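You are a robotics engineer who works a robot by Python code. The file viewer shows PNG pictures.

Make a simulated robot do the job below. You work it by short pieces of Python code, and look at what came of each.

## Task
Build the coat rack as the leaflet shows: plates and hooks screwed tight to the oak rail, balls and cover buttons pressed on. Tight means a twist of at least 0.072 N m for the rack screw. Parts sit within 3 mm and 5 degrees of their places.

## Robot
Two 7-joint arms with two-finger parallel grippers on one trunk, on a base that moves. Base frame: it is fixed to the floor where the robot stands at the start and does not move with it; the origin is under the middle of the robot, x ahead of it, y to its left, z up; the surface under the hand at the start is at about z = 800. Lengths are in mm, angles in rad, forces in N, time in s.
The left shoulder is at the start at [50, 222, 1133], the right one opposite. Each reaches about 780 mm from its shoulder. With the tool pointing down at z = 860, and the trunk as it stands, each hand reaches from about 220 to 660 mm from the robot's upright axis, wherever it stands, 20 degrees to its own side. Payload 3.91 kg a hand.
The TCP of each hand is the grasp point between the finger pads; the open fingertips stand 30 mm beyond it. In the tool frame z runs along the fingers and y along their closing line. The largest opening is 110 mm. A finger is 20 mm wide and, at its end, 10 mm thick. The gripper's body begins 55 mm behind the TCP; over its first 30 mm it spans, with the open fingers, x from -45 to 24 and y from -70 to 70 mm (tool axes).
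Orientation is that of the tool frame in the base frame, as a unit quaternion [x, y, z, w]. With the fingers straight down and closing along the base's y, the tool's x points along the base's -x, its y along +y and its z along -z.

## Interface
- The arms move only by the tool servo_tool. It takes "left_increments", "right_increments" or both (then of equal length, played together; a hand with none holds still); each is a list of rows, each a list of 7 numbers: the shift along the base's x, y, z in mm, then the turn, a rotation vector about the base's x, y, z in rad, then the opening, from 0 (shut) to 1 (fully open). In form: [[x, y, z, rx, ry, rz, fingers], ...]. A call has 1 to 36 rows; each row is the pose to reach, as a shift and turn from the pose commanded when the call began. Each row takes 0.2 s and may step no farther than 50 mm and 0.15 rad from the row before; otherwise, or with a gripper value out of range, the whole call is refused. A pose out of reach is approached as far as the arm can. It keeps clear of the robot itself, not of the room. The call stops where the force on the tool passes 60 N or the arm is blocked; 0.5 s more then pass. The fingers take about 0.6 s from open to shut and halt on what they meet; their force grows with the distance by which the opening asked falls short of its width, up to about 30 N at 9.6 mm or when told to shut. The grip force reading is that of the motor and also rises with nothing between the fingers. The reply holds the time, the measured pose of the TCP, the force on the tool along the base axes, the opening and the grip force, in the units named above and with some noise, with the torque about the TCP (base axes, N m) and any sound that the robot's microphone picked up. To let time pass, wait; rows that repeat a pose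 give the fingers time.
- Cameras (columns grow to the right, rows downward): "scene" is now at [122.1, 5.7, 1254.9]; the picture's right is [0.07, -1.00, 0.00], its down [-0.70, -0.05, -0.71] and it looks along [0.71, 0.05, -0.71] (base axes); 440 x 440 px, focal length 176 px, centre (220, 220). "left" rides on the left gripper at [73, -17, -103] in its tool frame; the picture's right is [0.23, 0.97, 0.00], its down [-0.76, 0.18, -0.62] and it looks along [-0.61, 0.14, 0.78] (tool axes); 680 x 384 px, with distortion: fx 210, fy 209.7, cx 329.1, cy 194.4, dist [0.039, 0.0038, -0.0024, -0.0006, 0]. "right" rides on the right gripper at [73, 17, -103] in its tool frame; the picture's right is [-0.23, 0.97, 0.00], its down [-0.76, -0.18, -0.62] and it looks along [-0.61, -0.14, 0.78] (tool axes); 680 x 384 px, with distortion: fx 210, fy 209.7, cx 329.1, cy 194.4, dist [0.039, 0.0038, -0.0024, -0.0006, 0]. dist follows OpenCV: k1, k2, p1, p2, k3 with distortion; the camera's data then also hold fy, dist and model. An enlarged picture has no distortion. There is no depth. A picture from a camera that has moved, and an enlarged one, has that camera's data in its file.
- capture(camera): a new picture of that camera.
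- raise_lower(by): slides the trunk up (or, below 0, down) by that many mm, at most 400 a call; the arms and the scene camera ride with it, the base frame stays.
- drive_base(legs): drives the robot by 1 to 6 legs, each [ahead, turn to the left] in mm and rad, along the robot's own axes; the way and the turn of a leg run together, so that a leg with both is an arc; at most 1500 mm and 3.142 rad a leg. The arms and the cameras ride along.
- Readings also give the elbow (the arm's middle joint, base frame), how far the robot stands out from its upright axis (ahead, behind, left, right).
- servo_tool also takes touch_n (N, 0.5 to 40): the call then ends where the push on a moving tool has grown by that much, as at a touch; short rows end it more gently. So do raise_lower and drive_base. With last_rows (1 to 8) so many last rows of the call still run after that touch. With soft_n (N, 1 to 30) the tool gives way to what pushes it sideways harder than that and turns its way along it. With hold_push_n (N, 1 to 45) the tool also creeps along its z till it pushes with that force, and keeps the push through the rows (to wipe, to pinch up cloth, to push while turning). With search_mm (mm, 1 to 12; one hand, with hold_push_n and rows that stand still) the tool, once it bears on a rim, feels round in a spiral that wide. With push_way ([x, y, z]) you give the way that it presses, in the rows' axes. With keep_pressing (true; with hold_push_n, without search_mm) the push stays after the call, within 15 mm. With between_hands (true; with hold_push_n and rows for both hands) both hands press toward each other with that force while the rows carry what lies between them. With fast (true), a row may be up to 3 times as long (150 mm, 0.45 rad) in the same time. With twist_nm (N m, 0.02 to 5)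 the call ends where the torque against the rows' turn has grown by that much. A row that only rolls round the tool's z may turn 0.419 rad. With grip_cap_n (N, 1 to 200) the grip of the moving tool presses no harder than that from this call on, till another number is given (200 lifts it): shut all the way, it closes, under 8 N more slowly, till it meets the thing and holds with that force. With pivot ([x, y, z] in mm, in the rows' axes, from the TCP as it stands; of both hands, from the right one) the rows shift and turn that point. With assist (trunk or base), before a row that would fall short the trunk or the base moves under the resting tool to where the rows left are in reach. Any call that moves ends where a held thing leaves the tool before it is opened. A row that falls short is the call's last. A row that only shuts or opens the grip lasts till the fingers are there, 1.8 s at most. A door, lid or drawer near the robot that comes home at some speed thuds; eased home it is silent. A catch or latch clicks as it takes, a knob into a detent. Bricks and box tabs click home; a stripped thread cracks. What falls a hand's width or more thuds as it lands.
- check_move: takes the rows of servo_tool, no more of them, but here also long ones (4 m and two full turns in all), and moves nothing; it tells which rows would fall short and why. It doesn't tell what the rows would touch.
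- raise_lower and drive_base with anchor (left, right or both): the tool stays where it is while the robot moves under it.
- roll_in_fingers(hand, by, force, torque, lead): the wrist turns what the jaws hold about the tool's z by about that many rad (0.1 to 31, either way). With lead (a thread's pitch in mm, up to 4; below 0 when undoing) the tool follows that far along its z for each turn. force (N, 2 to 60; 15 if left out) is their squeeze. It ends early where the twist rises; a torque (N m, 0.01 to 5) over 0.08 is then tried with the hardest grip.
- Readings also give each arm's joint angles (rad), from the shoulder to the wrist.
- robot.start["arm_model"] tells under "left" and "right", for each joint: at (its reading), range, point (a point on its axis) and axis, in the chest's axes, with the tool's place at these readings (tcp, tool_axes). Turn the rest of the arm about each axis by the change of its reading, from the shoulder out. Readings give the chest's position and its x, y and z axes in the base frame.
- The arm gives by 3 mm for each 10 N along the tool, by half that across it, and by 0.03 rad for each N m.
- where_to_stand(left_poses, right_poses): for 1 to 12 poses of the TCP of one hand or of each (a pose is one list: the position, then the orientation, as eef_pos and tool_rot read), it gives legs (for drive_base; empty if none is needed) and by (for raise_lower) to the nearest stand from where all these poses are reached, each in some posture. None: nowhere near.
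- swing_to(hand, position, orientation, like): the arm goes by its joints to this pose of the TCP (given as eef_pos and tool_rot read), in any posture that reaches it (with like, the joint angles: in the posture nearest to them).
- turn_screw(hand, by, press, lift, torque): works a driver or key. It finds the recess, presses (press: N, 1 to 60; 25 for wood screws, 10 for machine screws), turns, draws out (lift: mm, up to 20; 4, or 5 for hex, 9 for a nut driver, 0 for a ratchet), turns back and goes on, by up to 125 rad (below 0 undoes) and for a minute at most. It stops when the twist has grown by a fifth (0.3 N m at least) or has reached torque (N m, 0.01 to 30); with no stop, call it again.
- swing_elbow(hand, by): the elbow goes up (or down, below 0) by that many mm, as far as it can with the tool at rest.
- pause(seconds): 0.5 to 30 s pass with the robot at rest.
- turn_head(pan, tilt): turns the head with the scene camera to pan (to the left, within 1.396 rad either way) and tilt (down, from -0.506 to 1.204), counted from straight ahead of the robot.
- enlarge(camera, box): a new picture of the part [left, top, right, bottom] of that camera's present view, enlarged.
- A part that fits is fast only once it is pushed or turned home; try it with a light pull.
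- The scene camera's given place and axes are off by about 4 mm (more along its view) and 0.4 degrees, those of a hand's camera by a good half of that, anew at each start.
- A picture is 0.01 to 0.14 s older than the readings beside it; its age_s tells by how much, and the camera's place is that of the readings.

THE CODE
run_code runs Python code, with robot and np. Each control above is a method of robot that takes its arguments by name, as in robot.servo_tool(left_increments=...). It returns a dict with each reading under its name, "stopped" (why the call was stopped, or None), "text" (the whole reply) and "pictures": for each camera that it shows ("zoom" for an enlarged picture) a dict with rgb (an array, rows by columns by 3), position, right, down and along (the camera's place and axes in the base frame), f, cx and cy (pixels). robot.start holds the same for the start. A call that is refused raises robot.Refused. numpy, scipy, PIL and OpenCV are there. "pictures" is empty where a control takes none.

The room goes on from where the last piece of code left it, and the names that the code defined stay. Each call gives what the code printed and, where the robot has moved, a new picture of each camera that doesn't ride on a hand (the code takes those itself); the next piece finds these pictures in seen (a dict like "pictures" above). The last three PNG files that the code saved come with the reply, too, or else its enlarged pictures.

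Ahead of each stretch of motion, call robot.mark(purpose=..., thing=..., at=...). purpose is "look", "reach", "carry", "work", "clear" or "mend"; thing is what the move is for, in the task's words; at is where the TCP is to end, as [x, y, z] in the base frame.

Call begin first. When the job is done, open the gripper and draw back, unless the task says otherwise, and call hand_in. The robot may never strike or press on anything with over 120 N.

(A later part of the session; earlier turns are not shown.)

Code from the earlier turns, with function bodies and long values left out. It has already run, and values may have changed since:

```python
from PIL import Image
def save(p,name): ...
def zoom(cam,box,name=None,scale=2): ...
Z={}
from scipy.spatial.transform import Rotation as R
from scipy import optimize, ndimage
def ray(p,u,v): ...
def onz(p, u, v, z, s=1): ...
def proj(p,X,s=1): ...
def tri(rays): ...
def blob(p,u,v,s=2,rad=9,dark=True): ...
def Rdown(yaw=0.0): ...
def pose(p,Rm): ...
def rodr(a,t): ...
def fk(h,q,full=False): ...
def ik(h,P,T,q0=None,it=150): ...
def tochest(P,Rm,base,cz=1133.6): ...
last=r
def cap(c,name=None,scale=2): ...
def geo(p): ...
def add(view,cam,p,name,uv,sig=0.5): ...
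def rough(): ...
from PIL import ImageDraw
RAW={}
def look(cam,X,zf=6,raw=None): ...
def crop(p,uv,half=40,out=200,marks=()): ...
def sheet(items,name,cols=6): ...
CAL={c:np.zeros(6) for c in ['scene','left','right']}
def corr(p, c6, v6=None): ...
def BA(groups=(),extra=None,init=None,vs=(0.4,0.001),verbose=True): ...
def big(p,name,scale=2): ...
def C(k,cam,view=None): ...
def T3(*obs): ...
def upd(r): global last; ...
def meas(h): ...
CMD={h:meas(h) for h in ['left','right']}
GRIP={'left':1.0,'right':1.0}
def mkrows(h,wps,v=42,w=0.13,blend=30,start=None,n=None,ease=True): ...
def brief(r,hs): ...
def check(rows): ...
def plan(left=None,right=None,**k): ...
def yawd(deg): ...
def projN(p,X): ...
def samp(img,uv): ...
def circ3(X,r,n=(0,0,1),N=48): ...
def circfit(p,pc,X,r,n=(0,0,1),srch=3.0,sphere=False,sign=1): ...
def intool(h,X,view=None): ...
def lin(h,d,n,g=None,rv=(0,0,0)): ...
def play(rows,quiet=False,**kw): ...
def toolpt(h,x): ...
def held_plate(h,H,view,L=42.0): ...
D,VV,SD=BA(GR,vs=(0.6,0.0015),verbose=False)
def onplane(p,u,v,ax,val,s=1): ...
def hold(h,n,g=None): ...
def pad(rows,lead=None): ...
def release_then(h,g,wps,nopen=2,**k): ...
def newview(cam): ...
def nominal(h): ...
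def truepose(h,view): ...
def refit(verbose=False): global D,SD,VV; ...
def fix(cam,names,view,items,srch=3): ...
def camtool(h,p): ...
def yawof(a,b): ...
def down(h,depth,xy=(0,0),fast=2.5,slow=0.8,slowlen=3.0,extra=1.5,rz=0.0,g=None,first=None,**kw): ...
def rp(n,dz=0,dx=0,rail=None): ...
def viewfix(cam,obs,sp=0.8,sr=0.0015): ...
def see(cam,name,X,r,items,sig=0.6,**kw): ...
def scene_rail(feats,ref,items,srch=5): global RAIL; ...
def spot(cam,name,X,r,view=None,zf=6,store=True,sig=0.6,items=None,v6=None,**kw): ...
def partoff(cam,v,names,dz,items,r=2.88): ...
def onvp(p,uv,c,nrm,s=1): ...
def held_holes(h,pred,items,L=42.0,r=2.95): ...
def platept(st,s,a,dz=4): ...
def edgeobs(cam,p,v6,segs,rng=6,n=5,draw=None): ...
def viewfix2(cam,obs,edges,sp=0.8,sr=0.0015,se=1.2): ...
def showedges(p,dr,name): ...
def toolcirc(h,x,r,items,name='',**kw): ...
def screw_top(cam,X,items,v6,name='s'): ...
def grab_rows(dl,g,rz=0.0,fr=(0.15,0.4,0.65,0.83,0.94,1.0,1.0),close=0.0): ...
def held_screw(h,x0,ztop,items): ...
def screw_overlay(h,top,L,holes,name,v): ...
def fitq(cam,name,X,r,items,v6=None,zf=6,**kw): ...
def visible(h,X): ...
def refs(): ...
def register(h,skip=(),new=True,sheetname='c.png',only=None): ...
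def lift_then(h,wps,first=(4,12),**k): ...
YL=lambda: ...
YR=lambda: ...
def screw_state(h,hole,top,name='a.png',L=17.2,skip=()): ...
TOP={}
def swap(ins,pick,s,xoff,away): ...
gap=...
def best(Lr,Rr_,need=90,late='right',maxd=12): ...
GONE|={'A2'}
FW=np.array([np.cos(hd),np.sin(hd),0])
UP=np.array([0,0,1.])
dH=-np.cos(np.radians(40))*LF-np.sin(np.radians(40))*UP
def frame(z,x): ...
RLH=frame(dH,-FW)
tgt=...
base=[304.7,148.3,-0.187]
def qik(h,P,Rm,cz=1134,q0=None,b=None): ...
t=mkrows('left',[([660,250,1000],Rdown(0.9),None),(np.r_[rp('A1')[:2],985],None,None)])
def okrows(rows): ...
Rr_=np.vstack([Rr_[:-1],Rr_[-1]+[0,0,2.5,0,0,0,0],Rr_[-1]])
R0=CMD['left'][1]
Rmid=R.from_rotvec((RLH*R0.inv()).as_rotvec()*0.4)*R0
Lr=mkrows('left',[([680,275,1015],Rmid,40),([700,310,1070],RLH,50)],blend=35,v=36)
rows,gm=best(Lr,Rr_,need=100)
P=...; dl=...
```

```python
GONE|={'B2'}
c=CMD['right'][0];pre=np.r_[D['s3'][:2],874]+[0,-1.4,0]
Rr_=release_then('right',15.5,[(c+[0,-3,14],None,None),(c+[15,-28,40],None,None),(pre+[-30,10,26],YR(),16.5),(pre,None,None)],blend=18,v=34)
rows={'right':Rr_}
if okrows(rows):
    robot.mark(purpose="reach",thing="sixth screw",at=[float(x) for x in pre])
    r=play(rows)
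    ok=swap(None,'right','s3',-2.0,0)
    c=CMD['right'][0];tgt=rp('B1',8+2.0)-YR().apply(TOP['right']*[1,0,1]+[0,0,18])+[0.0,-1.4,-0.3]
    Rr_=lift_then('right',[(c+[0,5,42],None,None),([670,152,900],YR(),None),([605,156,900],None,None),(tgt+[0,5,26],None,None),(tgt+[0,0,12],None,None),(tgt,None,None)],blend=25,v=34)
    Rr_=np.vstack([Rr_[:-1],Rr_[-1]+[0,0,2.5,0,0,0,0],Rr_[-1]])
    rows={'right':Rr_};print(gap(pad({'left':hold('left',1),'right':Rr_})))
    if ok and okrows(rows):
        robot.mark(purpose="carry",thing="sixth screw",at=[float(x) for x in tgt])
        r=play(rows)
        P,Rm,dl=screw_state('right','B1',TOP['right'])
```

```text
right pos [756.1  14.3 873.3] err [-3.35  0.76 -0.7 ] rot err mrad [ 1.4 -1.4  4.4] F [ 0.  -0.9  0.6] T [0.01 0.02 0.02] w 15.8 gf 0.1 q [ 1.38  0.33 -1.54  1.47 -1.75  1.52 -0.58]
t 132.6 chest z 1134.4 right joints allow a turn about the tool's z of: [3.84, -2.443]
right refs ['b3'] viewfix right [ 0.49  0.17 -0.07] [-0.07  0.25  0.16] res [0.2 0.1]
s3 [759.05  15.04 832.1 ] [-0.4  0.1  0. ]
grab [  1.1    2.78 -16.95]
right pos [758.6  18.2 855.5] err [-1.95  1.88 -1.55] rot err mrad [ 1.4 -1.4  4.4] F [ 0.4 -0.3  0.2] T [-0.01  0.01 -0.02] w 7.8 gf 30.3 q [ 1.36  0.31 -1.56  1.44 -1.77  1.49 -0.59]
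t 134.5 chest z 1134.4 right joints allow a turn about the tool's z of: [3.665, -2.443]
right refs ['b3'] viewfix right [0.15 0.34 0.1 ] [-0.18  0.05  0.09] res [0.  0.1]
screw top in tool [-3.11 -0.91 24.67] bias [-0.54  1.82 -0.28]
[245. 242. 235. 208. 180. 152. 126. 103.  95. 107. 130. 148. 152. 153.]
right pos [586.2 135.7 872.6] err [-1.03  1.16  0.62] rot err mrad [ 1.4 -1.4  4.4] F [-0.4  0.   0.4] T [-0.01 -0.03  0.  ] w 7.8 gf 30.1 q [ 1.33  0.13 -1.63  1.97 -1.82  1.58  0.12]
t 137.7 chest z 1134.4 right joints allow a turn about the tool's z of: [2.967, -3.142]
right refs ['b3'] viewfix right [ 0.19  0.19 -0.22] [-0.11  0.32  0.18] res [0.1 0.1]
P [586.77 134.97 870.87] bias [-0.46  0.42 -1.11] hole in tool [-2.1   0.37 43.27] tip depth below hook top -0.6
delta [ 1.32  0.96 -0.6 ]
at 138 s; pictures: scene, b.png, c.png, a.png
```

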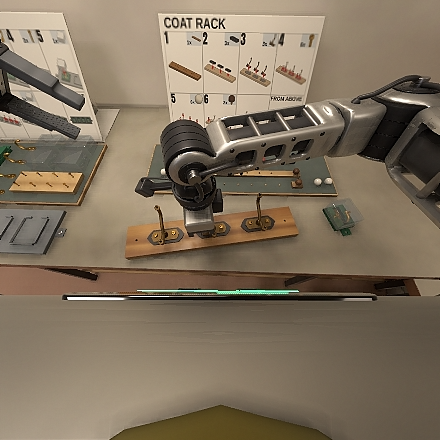

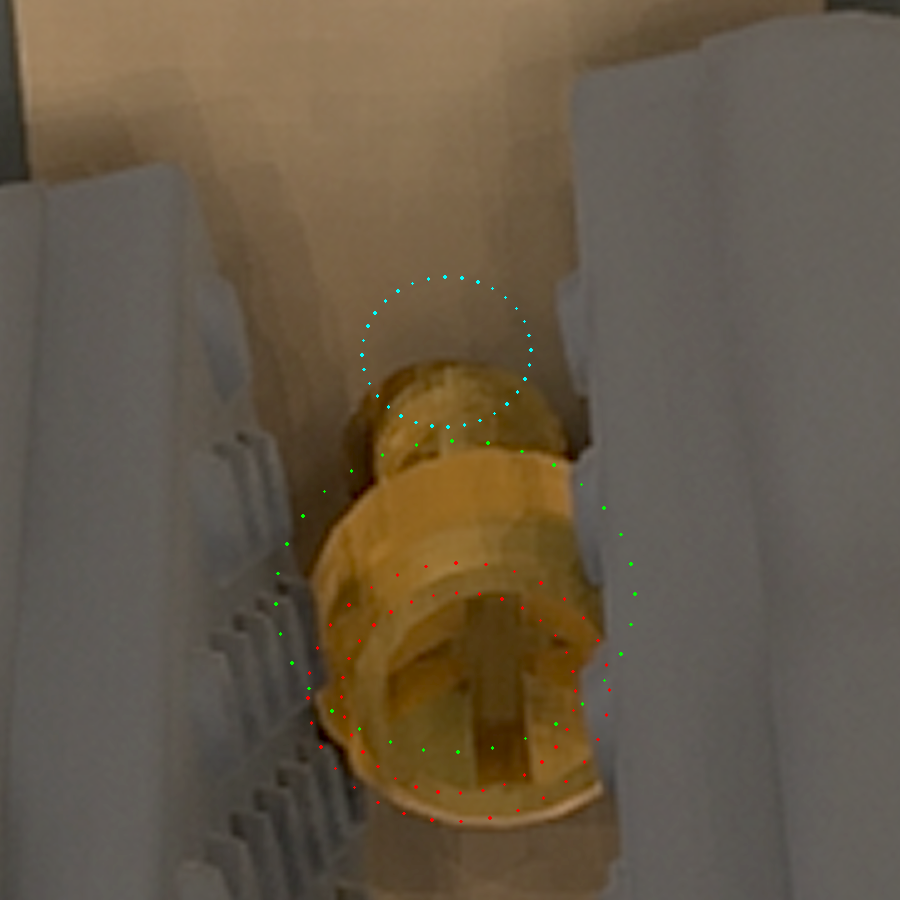

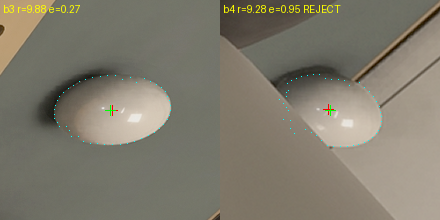

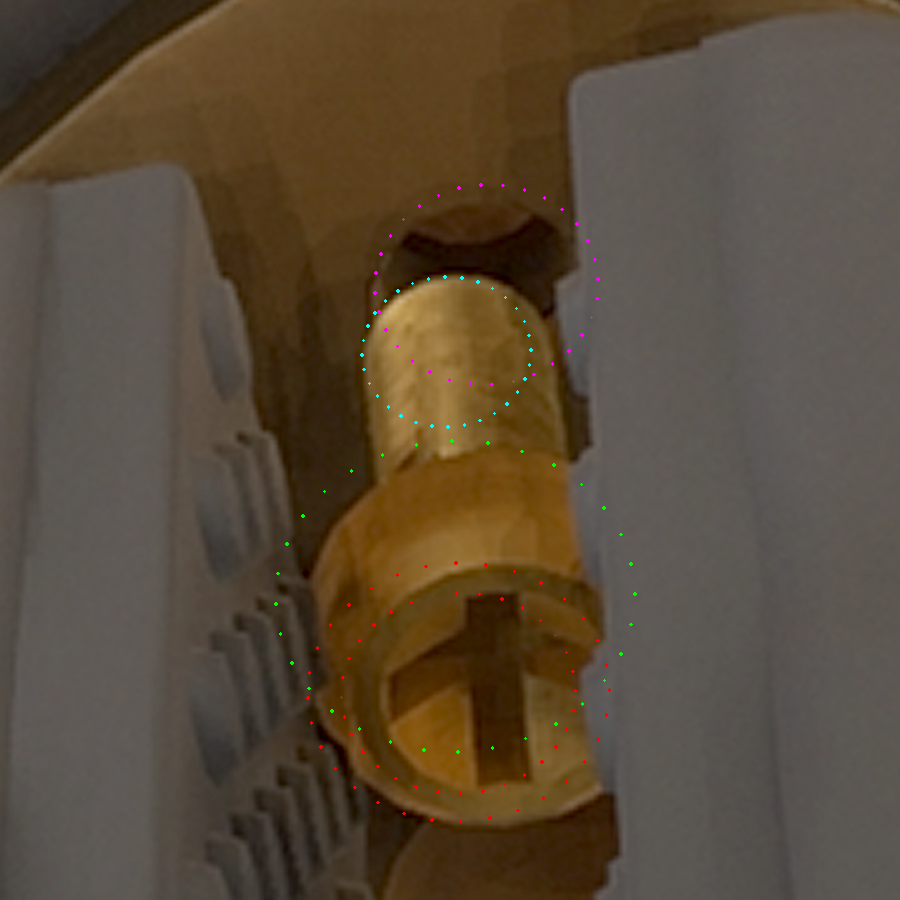

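```python
TOP['right']=np.array([-2.9,-0.3,24.3])
robot.mark(purpose="carry",thing="sixth screw",at=[587.7,135.6,860])
r=down('right',11.8,xy=(0.85,0.6),first=[0.0,0.6,1.6,2.8],fast=1.3,slowlen=2.4,extra=0.3,touch_n=2.5)
P,Rm,dl=screw_state('right','B1',TOP['right'])
```

```text
right pos [587.9 136.1 862.5] err [-0.18  0.96 -0.  ] rot err mrad [ 1.4 -1.4  4.4] F [-0.8  0.1  0. ] T [-0.01  0.   -0.01] w 7.9 gf 30.0 q [ 1.32  0.13 -1.65  1.96 -1.85  1.56  0.12]
t 140.8 chest z 1134.5 right joints allow a turn about the tool's z of: [2.967, -3.142] | stopped in row 13 (right hand): the force on the tool changed by as much as was asked; the commanded pose now lies on the row's line, as far along as the tool got
went down 10.1 of 11.8
right refs ['b3'] viewfix right [ 0.08 -0.27 -0.13] [ 0.18  0.16 -0.23] res [ 0.  -0.1]
P [587.77 135.26 860.66] bias [-0.31  0.11 -1.84] hole in tool [-2.5  -0.62 33.05] tip depth below hook top 9.25
delta [-0.33  0.41  9.25]
at 141 s; pictures: scene, c.png, a.png
```

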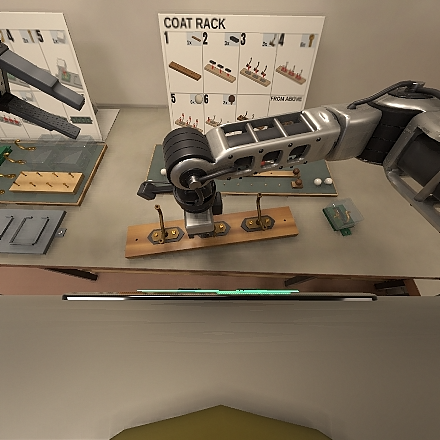

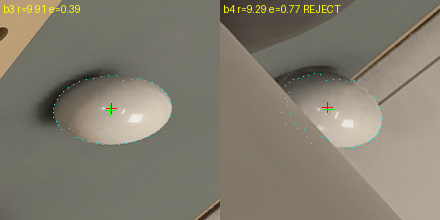

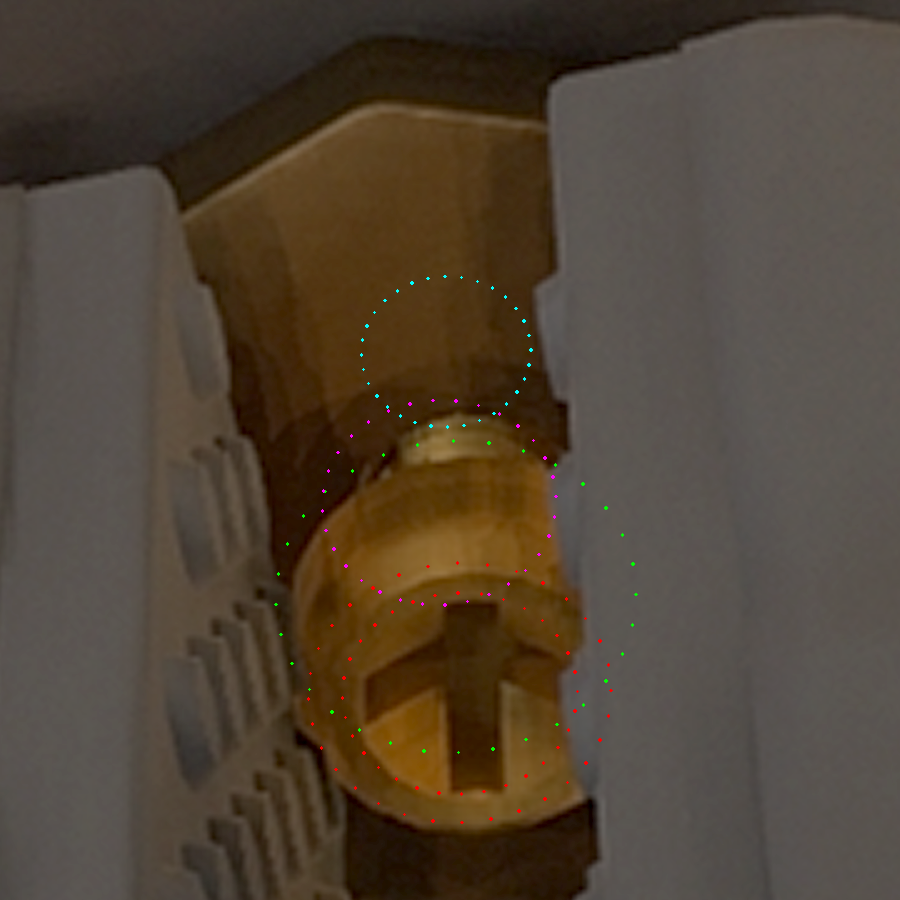

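```python
r=play({'right':np.array([[-0.5,0.3,z,0,0,0,0] for z in [0.0,-0.6,-1.2,-1.8,-2.4]])},touch_n=3)
P,Rm,dl=screw_state('right','B1',TOP['right'])
```

```text
right pos [587.4 137.1 859.7] err [-0.18  1.66 -0.4 ] rot err mrad [ 1.4 -1.4  4.4] F [ 0.7 -0.5 -1. ] T [ 0.01 -0.02 -0.02] w 7.9 gf 30.1 q [ 1.32  0.13 -1.65  1.96 -1.85  1.56  0.12]
t 142.6 chest z 1134.4 right joints allow a turn about the tool's z of: [2.967, -3.142] | stopped in row 5 (right hand): the force on the tool changed by as much as was asked; the commanded pose now lies on the row's line, as far along as the tool got
right refs ['b3'] viewfix right [ 0.21  0.71 -0.24] [-0.4   0.33  0.58] res [0.1 0.3]
P [587.44 136.31 859.54] bias [-0.14  0.87 -0.56] hole in tool [-3.53 -0.19 31.93] tip depth below hook top 10.37
delta [ 0.07 -0.62 10.37]
at 143 s; pictures: scene, c.png, a.png
```

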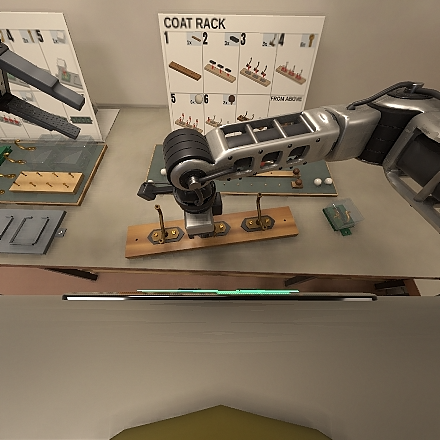

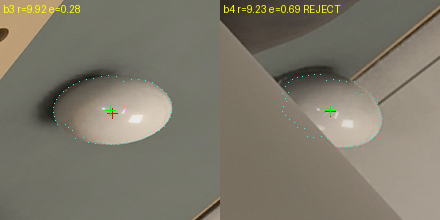

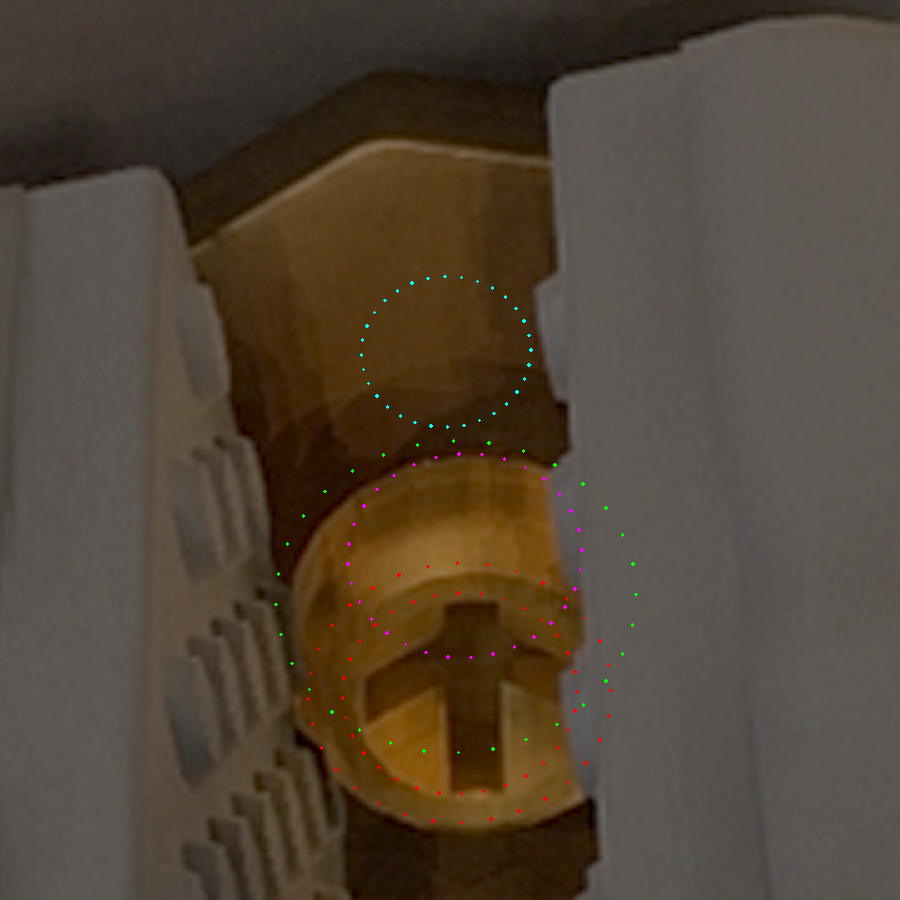

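```python
GONE|={'B1'}
R2=C('p2R','right','right1');S3=C('u3','scene','scene1')
tipX,e1=T3((R2,64,384,2),(S3,779,389,2));bitX,e2=T3((R2,126,377,2),(S3,720,387,2));neckX,e3=T3((R2,441,328,2),(S3,418,366,2))
print(tipX,e1,bitX,e2,neckX,e3)
# axis as the meet of the two planes through the shaft's centre line
def planeof(p,a,b,s):
    o,d1=ray(p,a[0]/s,a[1]/s);_,d2=ray(p,b[0]/s,b[1]/s);n=np.cross(d1,d2);return o,n/np.linalg.norm(n)
Z['hkraw']=None
def rad_at(p,uv,s,A,dv):
    o,d=ray(p,uv[0]/s,uv[1]/s);n=np.cross(dv,d);n/=np.linalg.norm(n)
    M=np.array([dv,-d,n]).T;t=np.linalg.solve(M,o-A);return round(t[0],1),round(t[2],1)
dv=(neckX-tipX);dv/=np.linalg.norm(dv);print('dir to butt',dv,np.degrees(np.arcsin(dv[2])),np.degrees(np.arctan2(dv[0],dv[1])))
for nm,p,pts_ in [('R top',R2,[(830,204),(800,197),(750,205),(700,215),(650,224),(600,240),(560,254),(523,262),(470,264),(445,275)]),('R bot',R2,[(845,335),(820,347),(760,358),(700,366),(650,371),(610,372),(560,369),(535,367),(475,382),(452,370),(861,275)]),
  ('S top',S3,[(70,273),(110,276),(160,279),(200,280),(250,285),(290,293),(342,311),(385,307)]),('S bot',S3,[(60,417),(90,420),(150,423),(200,424),(250,423),(290,420),(332,414),(380,424),(33,360)])]:
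    print(nm,[tuple(map(float,rad_at(p,uv,2,tipX,dv))) for uv in pts_])
```

```text
[ 763.78 -172.09  818.44] [0.31, 0.31] [ 767.35 -157.6   818.71] [0.29, 0.29] [779.97 -82.41 826.57] [0.33, 0.33]
dir to butt [0.18 0.98 0.09] 5.097413726935806 10.23654794365556
R top [(179.2, 13.7), (173.2, 16.3), (162.6, 16.3), (151.8, 15.9), (140.9, 15.7), (129.7, 13.9), (120.6, 12.3), (112.2, 11.8), (100.3, 13.3), (94.3, 11.7)]
R bot [(179.1, -15.3), (173.6, -17.1), (160.7, -17.7), (147.8, -17.5), (136.8, -17.0), (128.1, -16.0), (117.2, -13.6), (111.7, -12.4), (97.8, -13.8), (92.9, -10.3), (183.9, -2.7)]
S top [(178.2, -15.1), (168.6, -15.1), (156.6, -15.2), (147.0, -15.6), (134.8, -15.3), (124.9, -14.2), (111.8, -11.0), (101.4, -12.6)]
S bot [(177.4, 17.4), (170.1, 17.6), (155.4, 17.4), (143.1, 16.9), (130.9, 15.9), (121.1, 14.6), (110.9, 12.6), (98.7, 14.1), (185.1, 4.8)]
at 143 s; pictures: none, as the robot has not moved
```

```python
# refine the butt end of the axis from the outline
sil=[(R2,[(800,197),(750,205),(700,215),(650,224)],[(820,347),(760,358),(700,366),(650,371)]),(S3,[(110,276),(160,279),(200,280)],[(90,420),(150,423),(200,424)])]
def fres(x):
    d2=dv+np.array([x[0],0,x[1]]);d2/=np.linalg.norm(d2)
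    return [np.mean([rad_at2(p,uv,tipX,d2) for uv in a])+np.mean([rad_at2(p,uv,tipX,d2) for uv in b]) for p,a,b in sil]
def rad_at2(p,uv,A,d_):
    o,d=ray(p,uv[0]/2,uv[1]/2);n=np.cross(d_,d);n/=np.linalg.norm(n);return (o-A)@n
x=optimize.least_squares(fres,[0,0]).x;print(x*160);dv0=dv+np.array([x[0],0,x[1]]);dv0/=np.linalg.norm(dv0);tip0=tipX.copy()
print(tip0+160*dv0)
hb=np.r_[dv0[:2],0];hb/=np.linalg.norm(hb);a_=np.radians(25)
RRG=frame(-np.cos(a_)*UP+np.sin(a_)*hb,hb);G0=tip0+109*dv0
gp=G0-RRG.apply([0,0,20]);pre=gp-RRG.apply([0,0,34]);print(G0,gp,pre)
c=CMD['right'][0];R0=CMD['right'][1];Rmid=R.from_rotvec((RRG*R0.inv()).as_rotvec()*0.85)*R0
Rr_=release_then('right',15.5,[(c+[0,3,14],None,None),(c+[8,14,72],None,None),([690,60,940],None,30),(pre+[-12,-2,32],Rmid,38),(pre,RRG,None)],blend=24,v=36)
rows={'right':Rr_};print(gap(pad({'left':hold('left',1),'right':Rr_})))
if okrows(rows):
    robot.mark(purpose="reach",thing="screwdriver",at=[float(x) for x in pre])
    r=play(rows)
    v,P,Rm=register('right');print(P-CMD['right'][0],Rm.inv().apply(G0-P),Rm.inv().apply(dv0))
    p=look('right',G0,2.2);pc=corr(p,CAL['right'],VV[v]);big(p,'a.png');im=Image.open('a.png');dr=ImageDraw.Draw(im)
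    PROF=[(0,0.8),(15,3),(50,3),(91,3),(99,13.4),(111.5,11.9),(119,13),(129,15),(140,16.3),(160,16.7),(175,16.6),(185,8)]
    def drawdrv(dr,pc,tip,d_,s=2):
        for t,r_ in PROF:
            X=tip+t*d_;n=np.cross(d_,X-pc['position']);n/=np.linalg.norm(n)
            for q in projN(pc,[X+r_*n,X-r_*n])*s:dr.ellipse([q[0]-2,q[1]-2,q[0]+2,q[1]+2],fill='cyan')
    drawdrv(dr,pc,tip0,dv0);im.save('a.png')
```

```text
[ 4.53 -5.54]
[796.53 -15.72 827.09]
[786.09 -65.56 824.33] [784.36 -73.84 842.46] [781.41 -87.9  873.27]
[158. 158. 146. 126. 118. 127. 144. 168. 204. 245. 286. 328. 370. 390. 394.]
right pos [779.  -85.8 872.6] err [-2.41  2.1  -0.67] rot err mrad [ 2.2 -0.6 -1.1] F [-0.1  0.1  0.2] T [-0.01  0.01  0.03] w 37.8 gf 0.0 q [ 1.2   0.69 -1.3   1.43 -1.52  1.28 -0.89]
t 146.4 chest z 1134.4 right joints allow a turn about the tool's z of: [3.84, -2.094]
right refs ['E1', 'b4'] viewfix right [-0.56 -0.42 -0.38] [ 0.43 -0.62  1.63] res [-0.1 -0.3  0.1  0.5]
[-1.29  1.23 -0.57] [-0.75  1.42 53.09] [ 0.93 -0.    0.38]
at 146 s; pictures: scene, c.png, a.png
```

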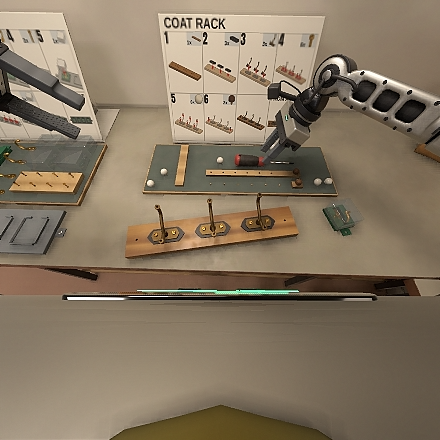

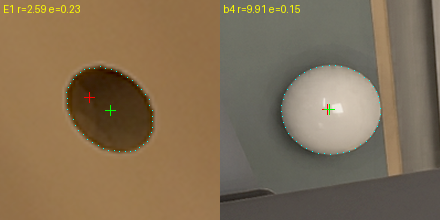

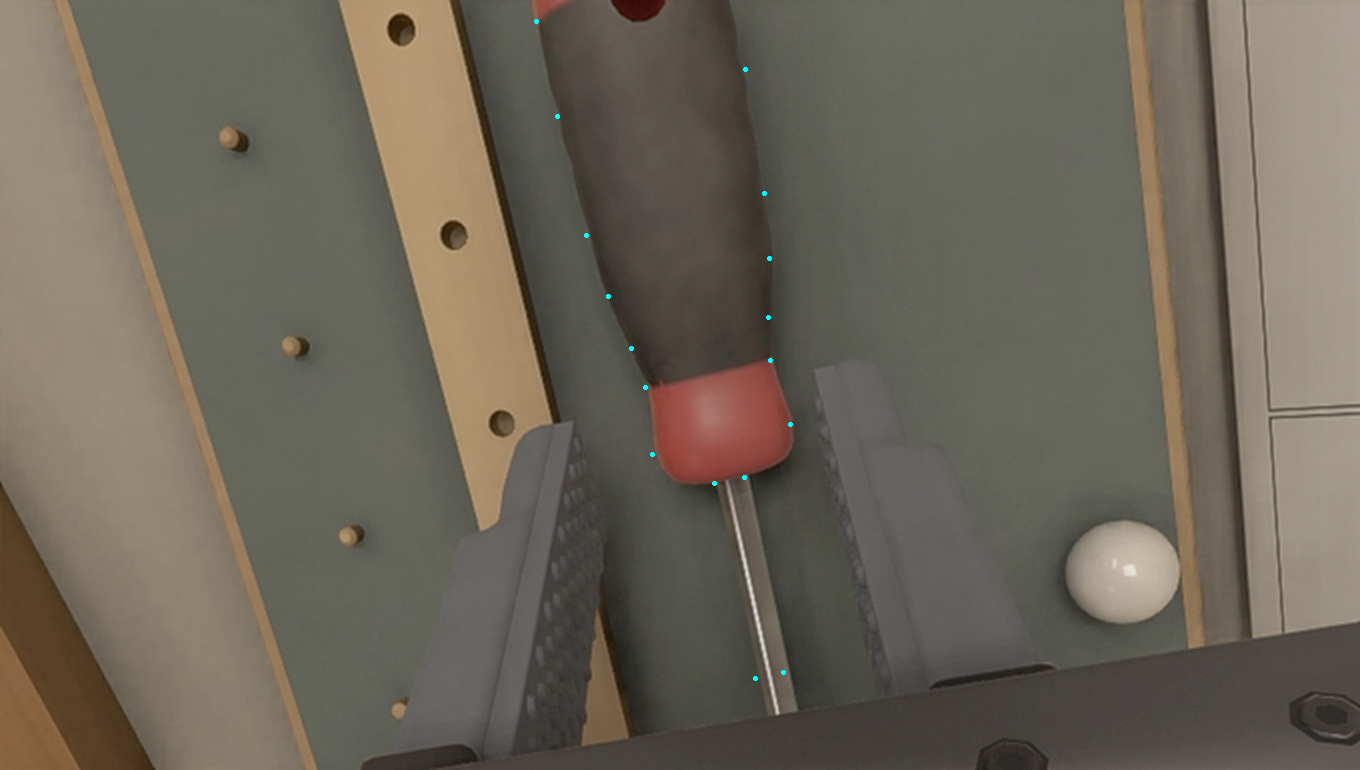

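```python
tip0=tip0+[0.5,0,1.1];G0=tip0+109*dv0
dl=G0-Rm.apply([0,0,22])-P;print(dl)
lat=dl-Rm.apply([0,0,1])*(dl@Rm.apply([0,0,1]))
rw=np.array([np.r_[lat*min(1,f*2.5)+(dl-lat)*f,0,0,0,36/110] for f in (0.12,0.35,0.6,0.8,0.93,1.0,1.0)])
robot.mark(purpose="reach",thing="screwdriver",at=[float(x) for x in P+dl])
r=play({'right':np.vstack([rw,np.r_[rw[-1,:6],0]])})
v,P,Rm=register('right');print(P-CMD['right'][0],Rm.inv().apply(G0-P),Rm.inv().apply(dv0))
GRASP=(CMD['right'],P,Rm)
p=look('right',G0+dv0*15,2.0);pc=corr(p,CAL['right'],VV[v]);big(p,'a.png');im=Image.open('a.png');drawdrv(ImageDraw.Draw(im),pc,tip0,dv0);im.save('a.png')
items=[]
vs_=scene_rail([('E0',0,2.49,1),('E1',0,2.49,1)],['b1','b2','b5','b6'],items,srch=7)
ims=[]
for st in 'ABC':
    p=look('scene',rp(st+'p',12),7);ims.append((Image.fromarray(p['rgb']).resize((600,600),Image.LANCZOS),st))
sheet(ims,'b.png',3)
```

```text
[  4.51  11.96 -27.36]
right pos [784.4 -75.6 845.8] err [-1.52  0.34 -0.11] rot err mrad [ 2.2 -0.6 -1.1] F [-1.1 -0.9  0.3] T [0.01 0.03 0.03] w 26.8 gf 29.5 q [ 1.17  0.64 -1.32  1.38 -1.55  1.23 -0.91]
t 148.4 chest z 1134.4 right joints allow a turn about the tool's z of: [3.84, -2.094]
right refs ['E1'] viewfix right [-0.06  0.21 -0.12] [-0.17 -0.12 -0.12] res [-0.  0.]
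[-0.4   1.39 -0.33] [-0.38 -0.81 22.07] [ 0.93 -0.    0.37]
viewfix scene [-0.07 -0.25  0.21] [ 0.37 -0.21 -0.1 ] res [ 0.2 -0.1 -0.1 -0.  -0.1  0.1 -0.  -0.1]
rail moved [ 0.66 -0.66 -0.07] now [586.96 111.19  -2.27] res [-0.01 -0.14  0.01  0.14]
at 148 s; pictures: scene, c.png, a.png, b.png
```

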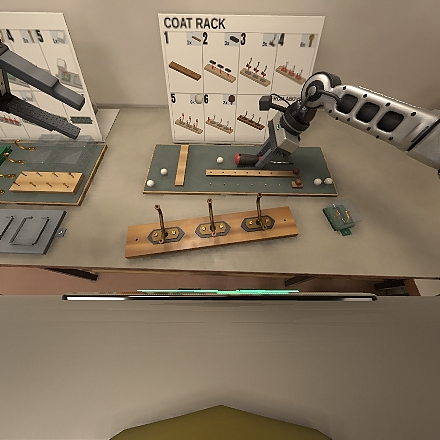

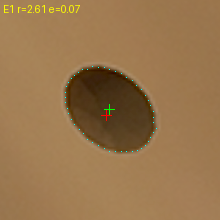

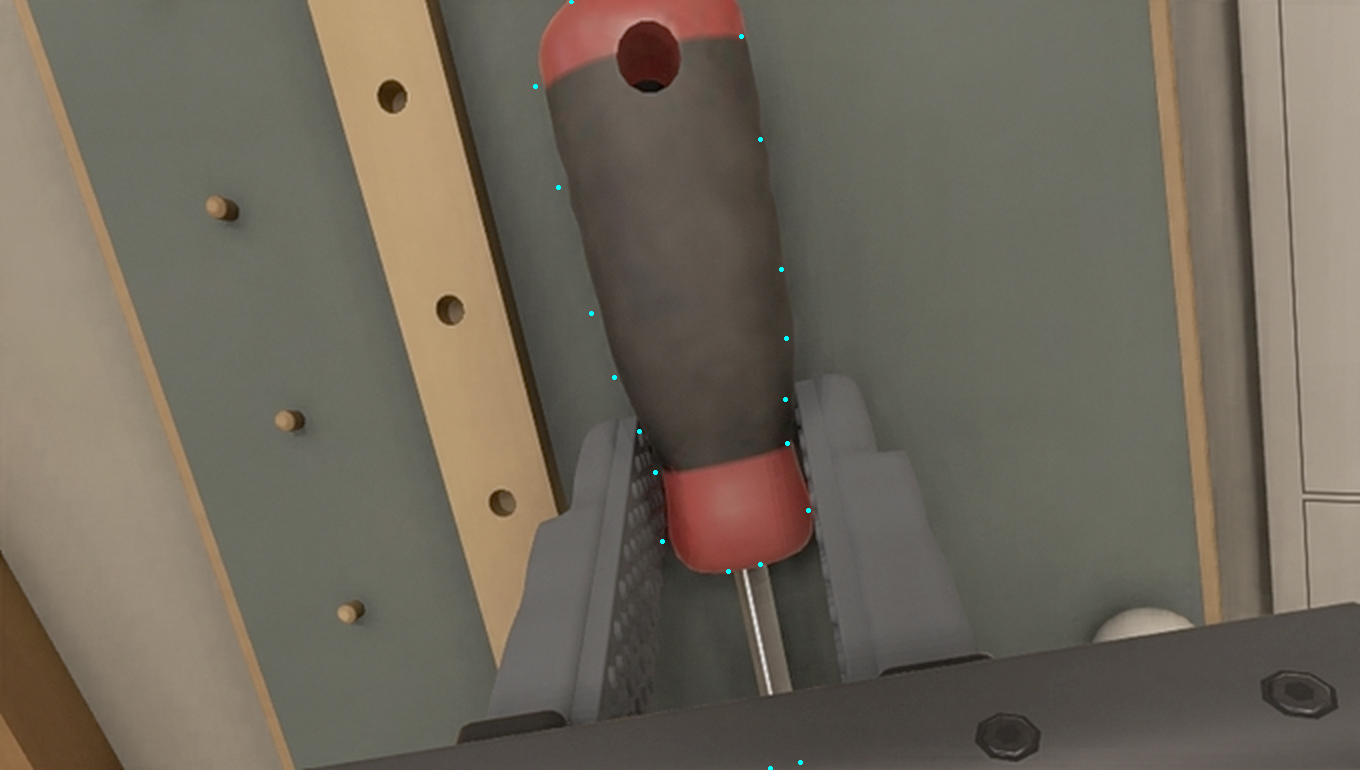

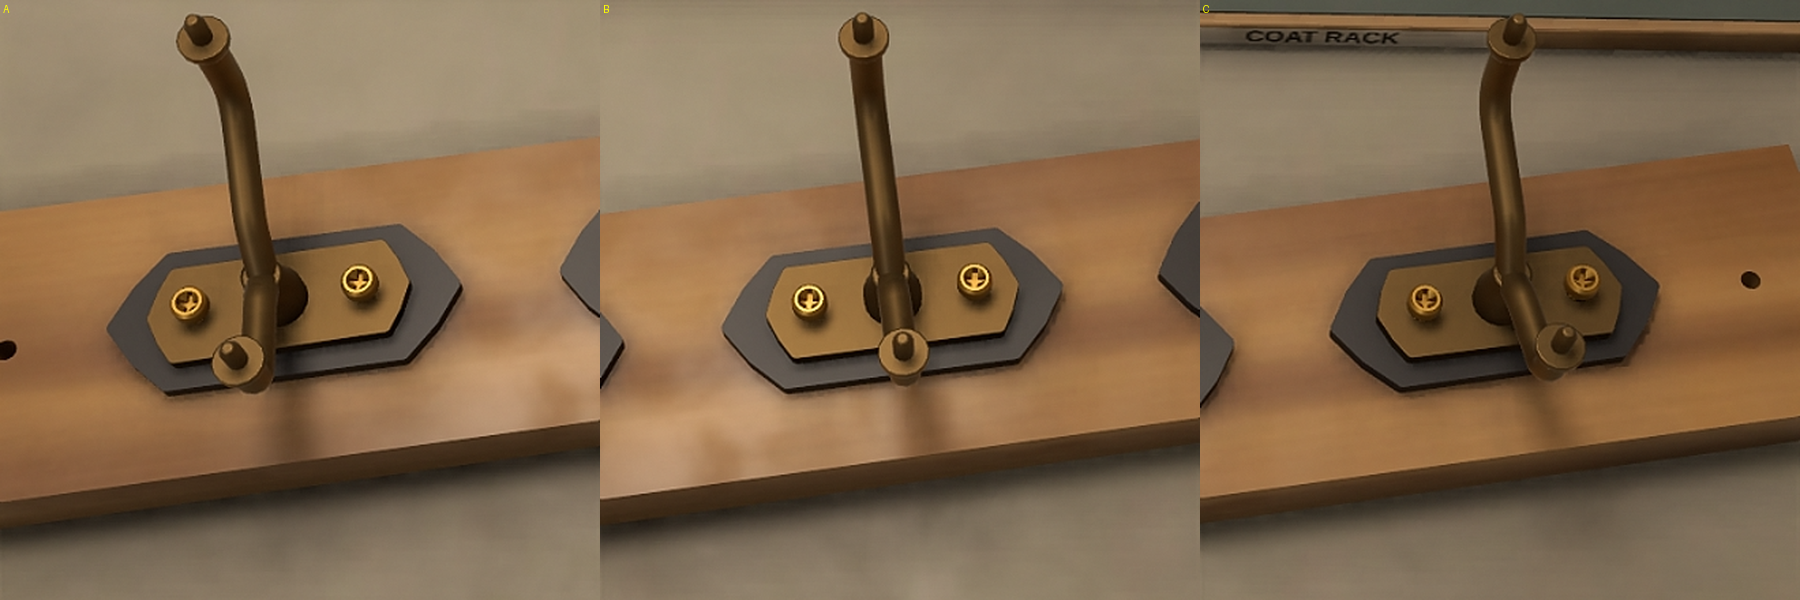

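```python
dvT=Rm.inv().apply(dv0);dvT[1]=0;dvT/=np.linalg.norm(dvT);GT=np.array([-0.3,0,22.0])
A_=np.array([dvT,[0,1,0],np.cross(dvT,[0,1,0])]).T;B_=np.array([-dH,FW,np.cross(-dH,FW)]).T
RRH=R.from_matrix(B_@A_.T);GH=np.array([690,50,1000.])
pR=GH-RRH.apply(GT);pL=GH-dH*(51+75)
print(pR,pL,np.degrees((RRH*CMD['right'][1].inv()).as_rotvec()),qik('right',pR,RRH),qik('left',pL,RLH))
c=CMD['right'][0]
Rr_=lift_then('right',[(c+[0,0,70],None,None),(pR,RRH,None)],first=(5,),blend=40,v=30,w=0.11)
Lr=mkrows('left',[(pL-dH*25,RLH,50),(pL,None,None)],blend=25,v=26)
rows=pad({'left':Lr,'right':Rr_},{'left':len(Rr_)-len(Lr)});print(gap(rows))
if okrows(rows):
    robot.mark(purpose="carry",thing="screwdriver, to the left hand",at=[float(x) for x in pR])
    r=play(rows)
    vl=newview('left');vr=newview('right');vs_=newview('scene')
    big(RAW['left'],'a.png');big(RAW['right'],'b.png');Z['g']=look('scene',GH,2.5);big(Z['g'],'c.png')
```

```text
[ 686.42   31.05 1010.6 ] [ 707.94  144.84 1080.99] [36.28 -7.23  1.08] (array([ 1.03,  0.87, -1.03,  2.01, -1.2 ,  0.91, -0.72]), np.float64(0.0), np.float64(0.0)) (array([ 1.68,  0.95, -1.46,  1.98, -0.96,  0.98, -2.21]), np.float64(0.0), np.float64(0.0))
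[388. 385. 370. 343. 314. 285. 250. 210. 168. 136. 121.]
left pos [ 709.3  146.8 1082.3] err [1.36 1.96 1.31] rot err mrad [ 1.9 -0.4 -2.9] F [-0.1 -0.3 -0.3] T [-0.02 -0.04 -0.01] w 50.0 gf 0.1 q [ 1.67  0.95 -1.45  1.97 -0.95  0.99 -2.22]
right pos [ 685.1   34.2 1009.7] err [-1.32  3.15 -0.9 ] rot err mrad [ 0.8 -3.1  5.1] F [ 0.4  0.3 -1.1] T [-0.03  0.04 -0.02] w 26.8 gf 30.5 q [ 1.02  0.87 -1.03  2.01 -1.21  0.9  -0.72]
t 151.0 chest z 1134.7 left joints allow a turn about the tool's z of: [0.873, -5.934] | right joints allow a turn about the tool's z of: [5.061, -2.269]
at 151 s; pictures: scene, a.png, b.png, c.png
```

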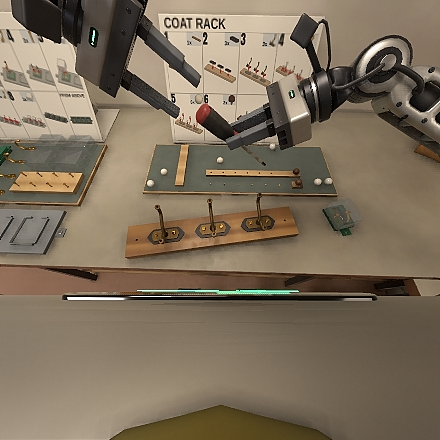

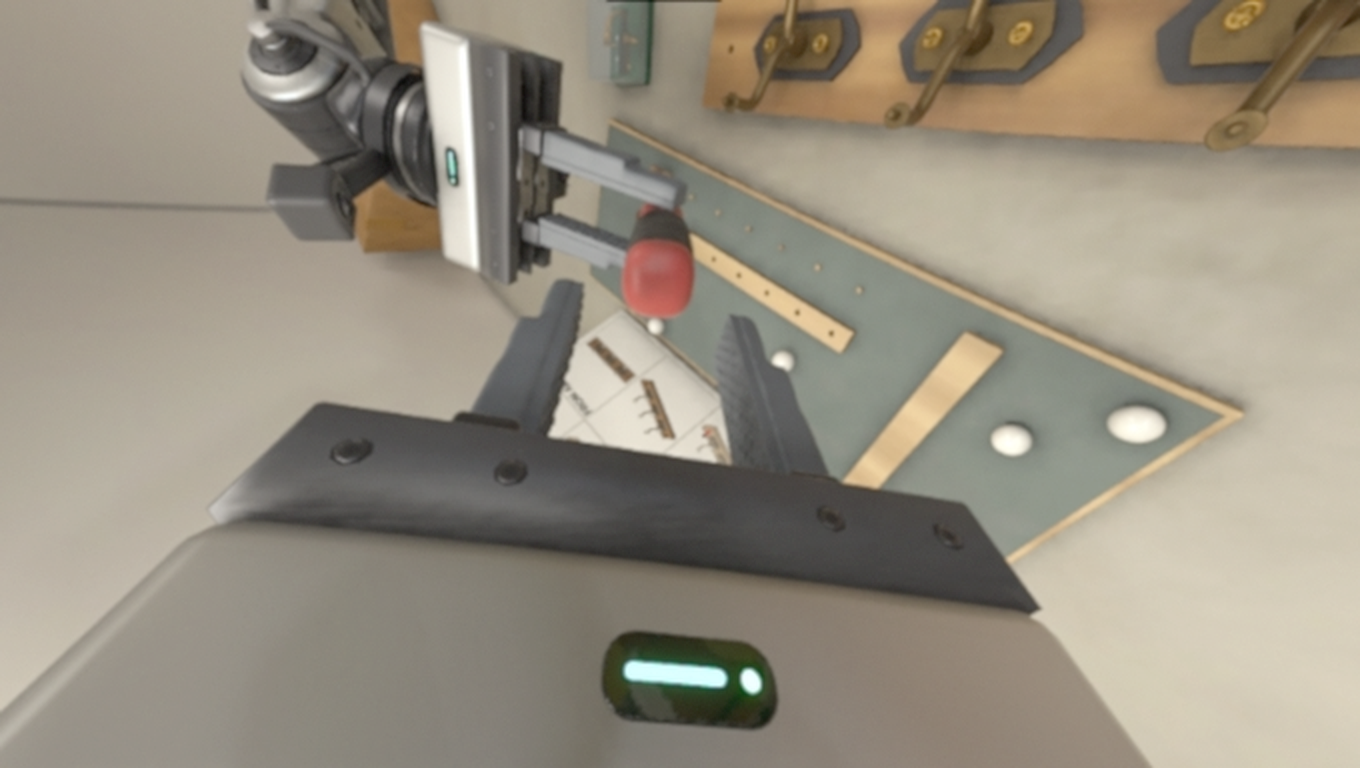

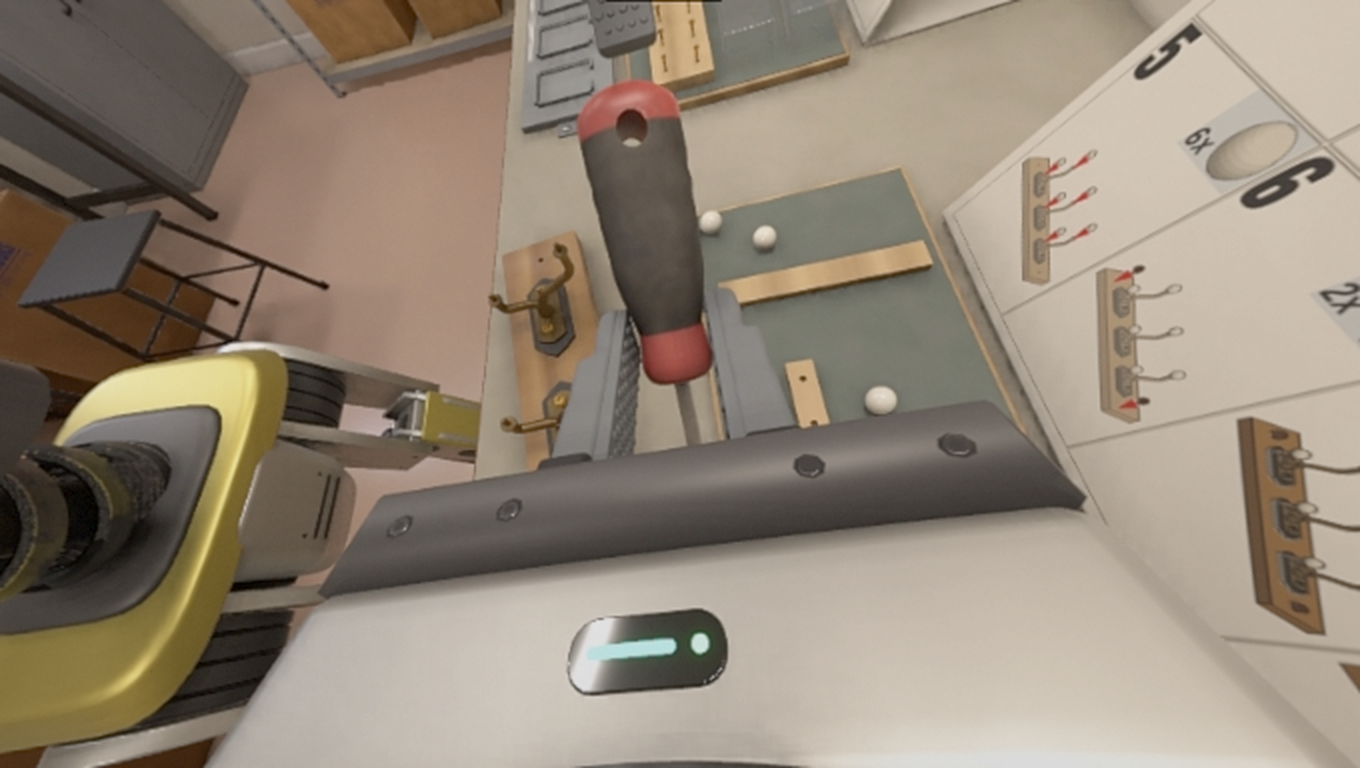

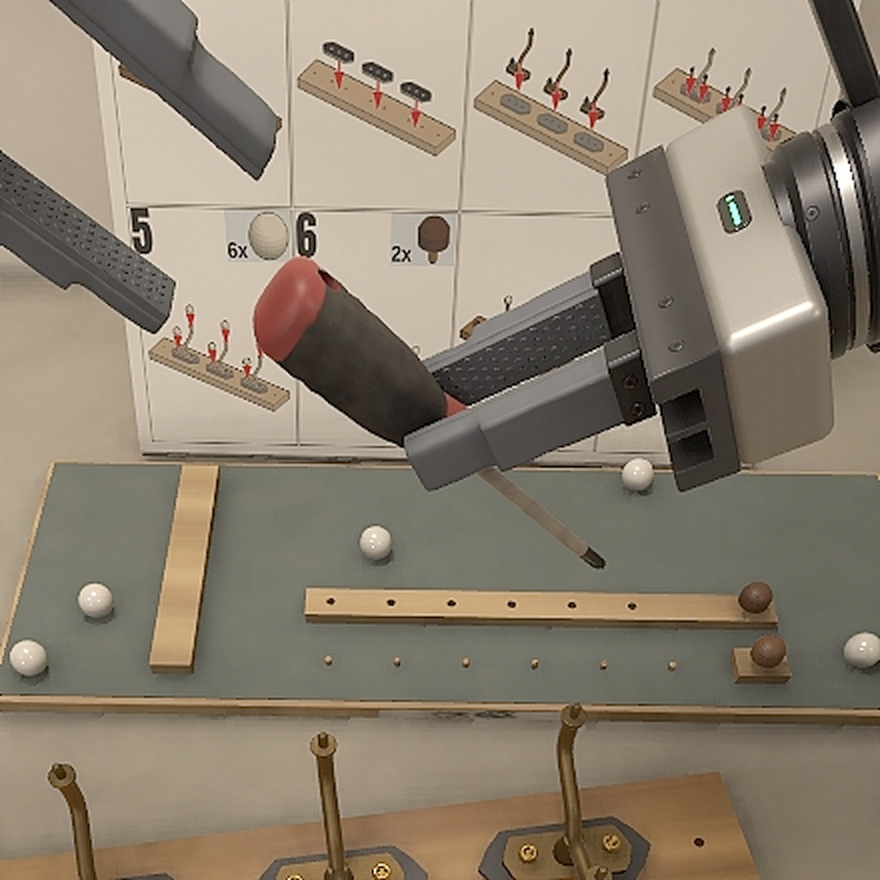

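```python
GONE|={'s1','s2','s3','s4','s5','s6'}
vl,PL,RL=register('left',new=False,sheetname=None);vr,PR,RR_=register('right',new=False,sheetname=None);vs_,_,_=(vs_,0,0)
items=[];ob=[see('scene',n,D[n],9.9,items,zf=6,sphere=True,sign=-1) for n in ['b1','b2','b3','b5','b6']];VV[vs_]=viewfix('scene',ob)
G_=PR+RR_.apply(GT);d_=RR_.apply(dvT);tp=G_-109*d_
PT=np.array(PROF)
def silh(p,pc,tip,d_,ts,rng):
    img=np.sqrt(ndimage.gaussian_filter(np.asarray(p['rgb']).astype(float),(0.8,0.8,0)));out=[]
    for t in ts:
        r_=np.interp(t,PT[:,0],PT[:,1]);X=tip+t*d_;n=np.cross(d_,X-pc['position']);n/=np.linalg.norm(n);pair=[]
        for s in (1,-1):
            q=projN(pc,[X+s*r_*n,X+s*r_*n+d_]);tn=q[1]-q[0];tn/=np.linalg.norm(tn);nn=np.array([tn[1],-tn[0]])
            if not(rng<q[0,0]<img.shape[1]-rng and rng<q[0,1]<img.shape[0]-rng):break
            pxmm=np.linalg.norm(np.diff(projN(pc,[X,X+n]),axis=0));rg=min(rng,max(2,0.8*r_*pxmm))
            tt=np.arange(-rg,rg+.01,.25);Q=q[0]+tt[:,None]*nn
            g=sum(np.linalg.norm(samp(img,Q+nn+k*tn)-samp(img,Q-nn+k*tn),axis=-1) for k in(-3,0,3));pair.append(Q[g.argmax()])
        if len(pair)==2:out.append((pc,t,pair))
    return out
def fitaxis(sil,tips,tip,d_,prior=(5,0.1)):
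    e1=np.cross(d_,[0.3,0.2,1]);e1/=np.linalg.norm(e1);e2=np.cross(d_,e1)
    def unpack(x):
        d2=d_+x[3]*e1+x[4]*e2;d2/=np.linalg.norm(d2);return tip+110*d_+x[:3]-110*d2,d2
    def res(x):
        T,d2=unpack(x);o_=[]
        for pc,t,pair in sil:
            s=0
            for uv in pair:
                o,d=ray(pc,*uv);n=np.cross(d2,d);n/=np.linalg.norm(n);s+=(o-T)@n
            o_.append(s/2/(0.35 if t>90 else 0.15))
        for pc,uv in tips:
            o,d=ray(pc,*uv);o_+=list(np.cross(T-o,d)/0.4)
        return np.r_[o_,x[:3]/prior[0],x[3:]/prior[1]]
    s=optimize.least_squares(res,np.zeros(5),loss='soft_l1');print('axis res',res(s.x)[:-5].round(1));return unpack(s.x)
def overlay_all(views,tp,d_,sil,name):
    ims=[]
    for p,pc in views:
        im=Image.fromarray(np.asarray(p['rgb']).astype(np.uint8));im=im.resize((im.width*2,im.height*2),Image.LANCZOS);dr=ImageDraw.Draw(im);drawdrv(dr,pc,tp,d_)
        for pc2,t,pair in sil:
            if pc2 is pc:
                for q in pair:dr.ellipse([*(q*2-2),*(q*2+2)],fill='lime')
        ims.append(im)
    Wd=max(i.width for i in ims);M=Image.new('RGB',(Wd,sum(i.height for i in ims)));y=0
    for i in ims:M.paste(i,(0,y));y+=i.height
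    M.save(name)
ps=look('scene',tp+90*d_,5);pcs=corr(ps,CAL['scene'],VV[vs_])
pr_=look('right',tp+125*d_,1.9);pcr=corr(pr_,CAL['right'],VV[vr])
pl_=look('left',tp+110*d_,3.5);pcl=corr(pl_,CAL['left'],VV[vl])
for it in range(2):
    sil=silh(ps,pcs,tp,d_,[20,30,40,50,60,138,146,154,162,170],10 if it==0 else 5)+silh(pr_,pcr,tp,d_,[65,75,135,145,155,165,172],12 if it==0 else 6)
    tp,d_=fitaxis(sil,[],tp,d_)
print('tip in L',RL.inv().apply(tp-PL),'t160 in L',RL.inv().apply(tp+160*d_-PL),RL.inv().apply(d_)*1000)
overlay_all([(ps,pcs)],tp,d_,sil,'a.png');overlay_all([(pr_,pcr),(pl_,pcl)],tp,d_,sil,'b.png')
```

```text
left refs ['E1', 'b1', 'b2', 'b3', 'b4'] viewfix left [ 0.55  0.51 -0.93] [-0.25  1.38  0.2 ] res [-0.1 -0.1  0.2  0.2  0.2  0.1  0.   0.4  0.5 -0.2]
right refs ['E0', 'b1', 'b2', 'b3'] viewfix right [-0.65 -0.09  0.4 ] [ 0.11 -0.87  0.16] res [ 0.1 -0.1 -0.1  0.1 -0.3  0.2 -0.4  0. ]
viewfix scene [-0.03 -0.2   0.22] [ 0.34 -0.2  -0.19] res [ 0.2  0.1 -0.2 -0.   0.2 -0.1 -0.2  0.1 -0.  -0.1]
axis res [-1.3  0.1  0.2  1.3 -0.2 -0.1 -0.   0.  -0.1 -0.2 -0.5  0.6  0.2 -1.6  0.1  0.1  0.3]
axis res [-0.2  2.2 -1.   1.  -1.4 -0.1  0.1  0.2  0.1 -0.  -0.2  0.3  0.2 -1.8  0.1  0.1  0.3]
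tip in L [  2.08   5.44 235.72] t160 in L [ 2.35  2.2  75.76] [   1.66  -20.24 -999.79]
at 151 s; pictures: a.png, b.png
```

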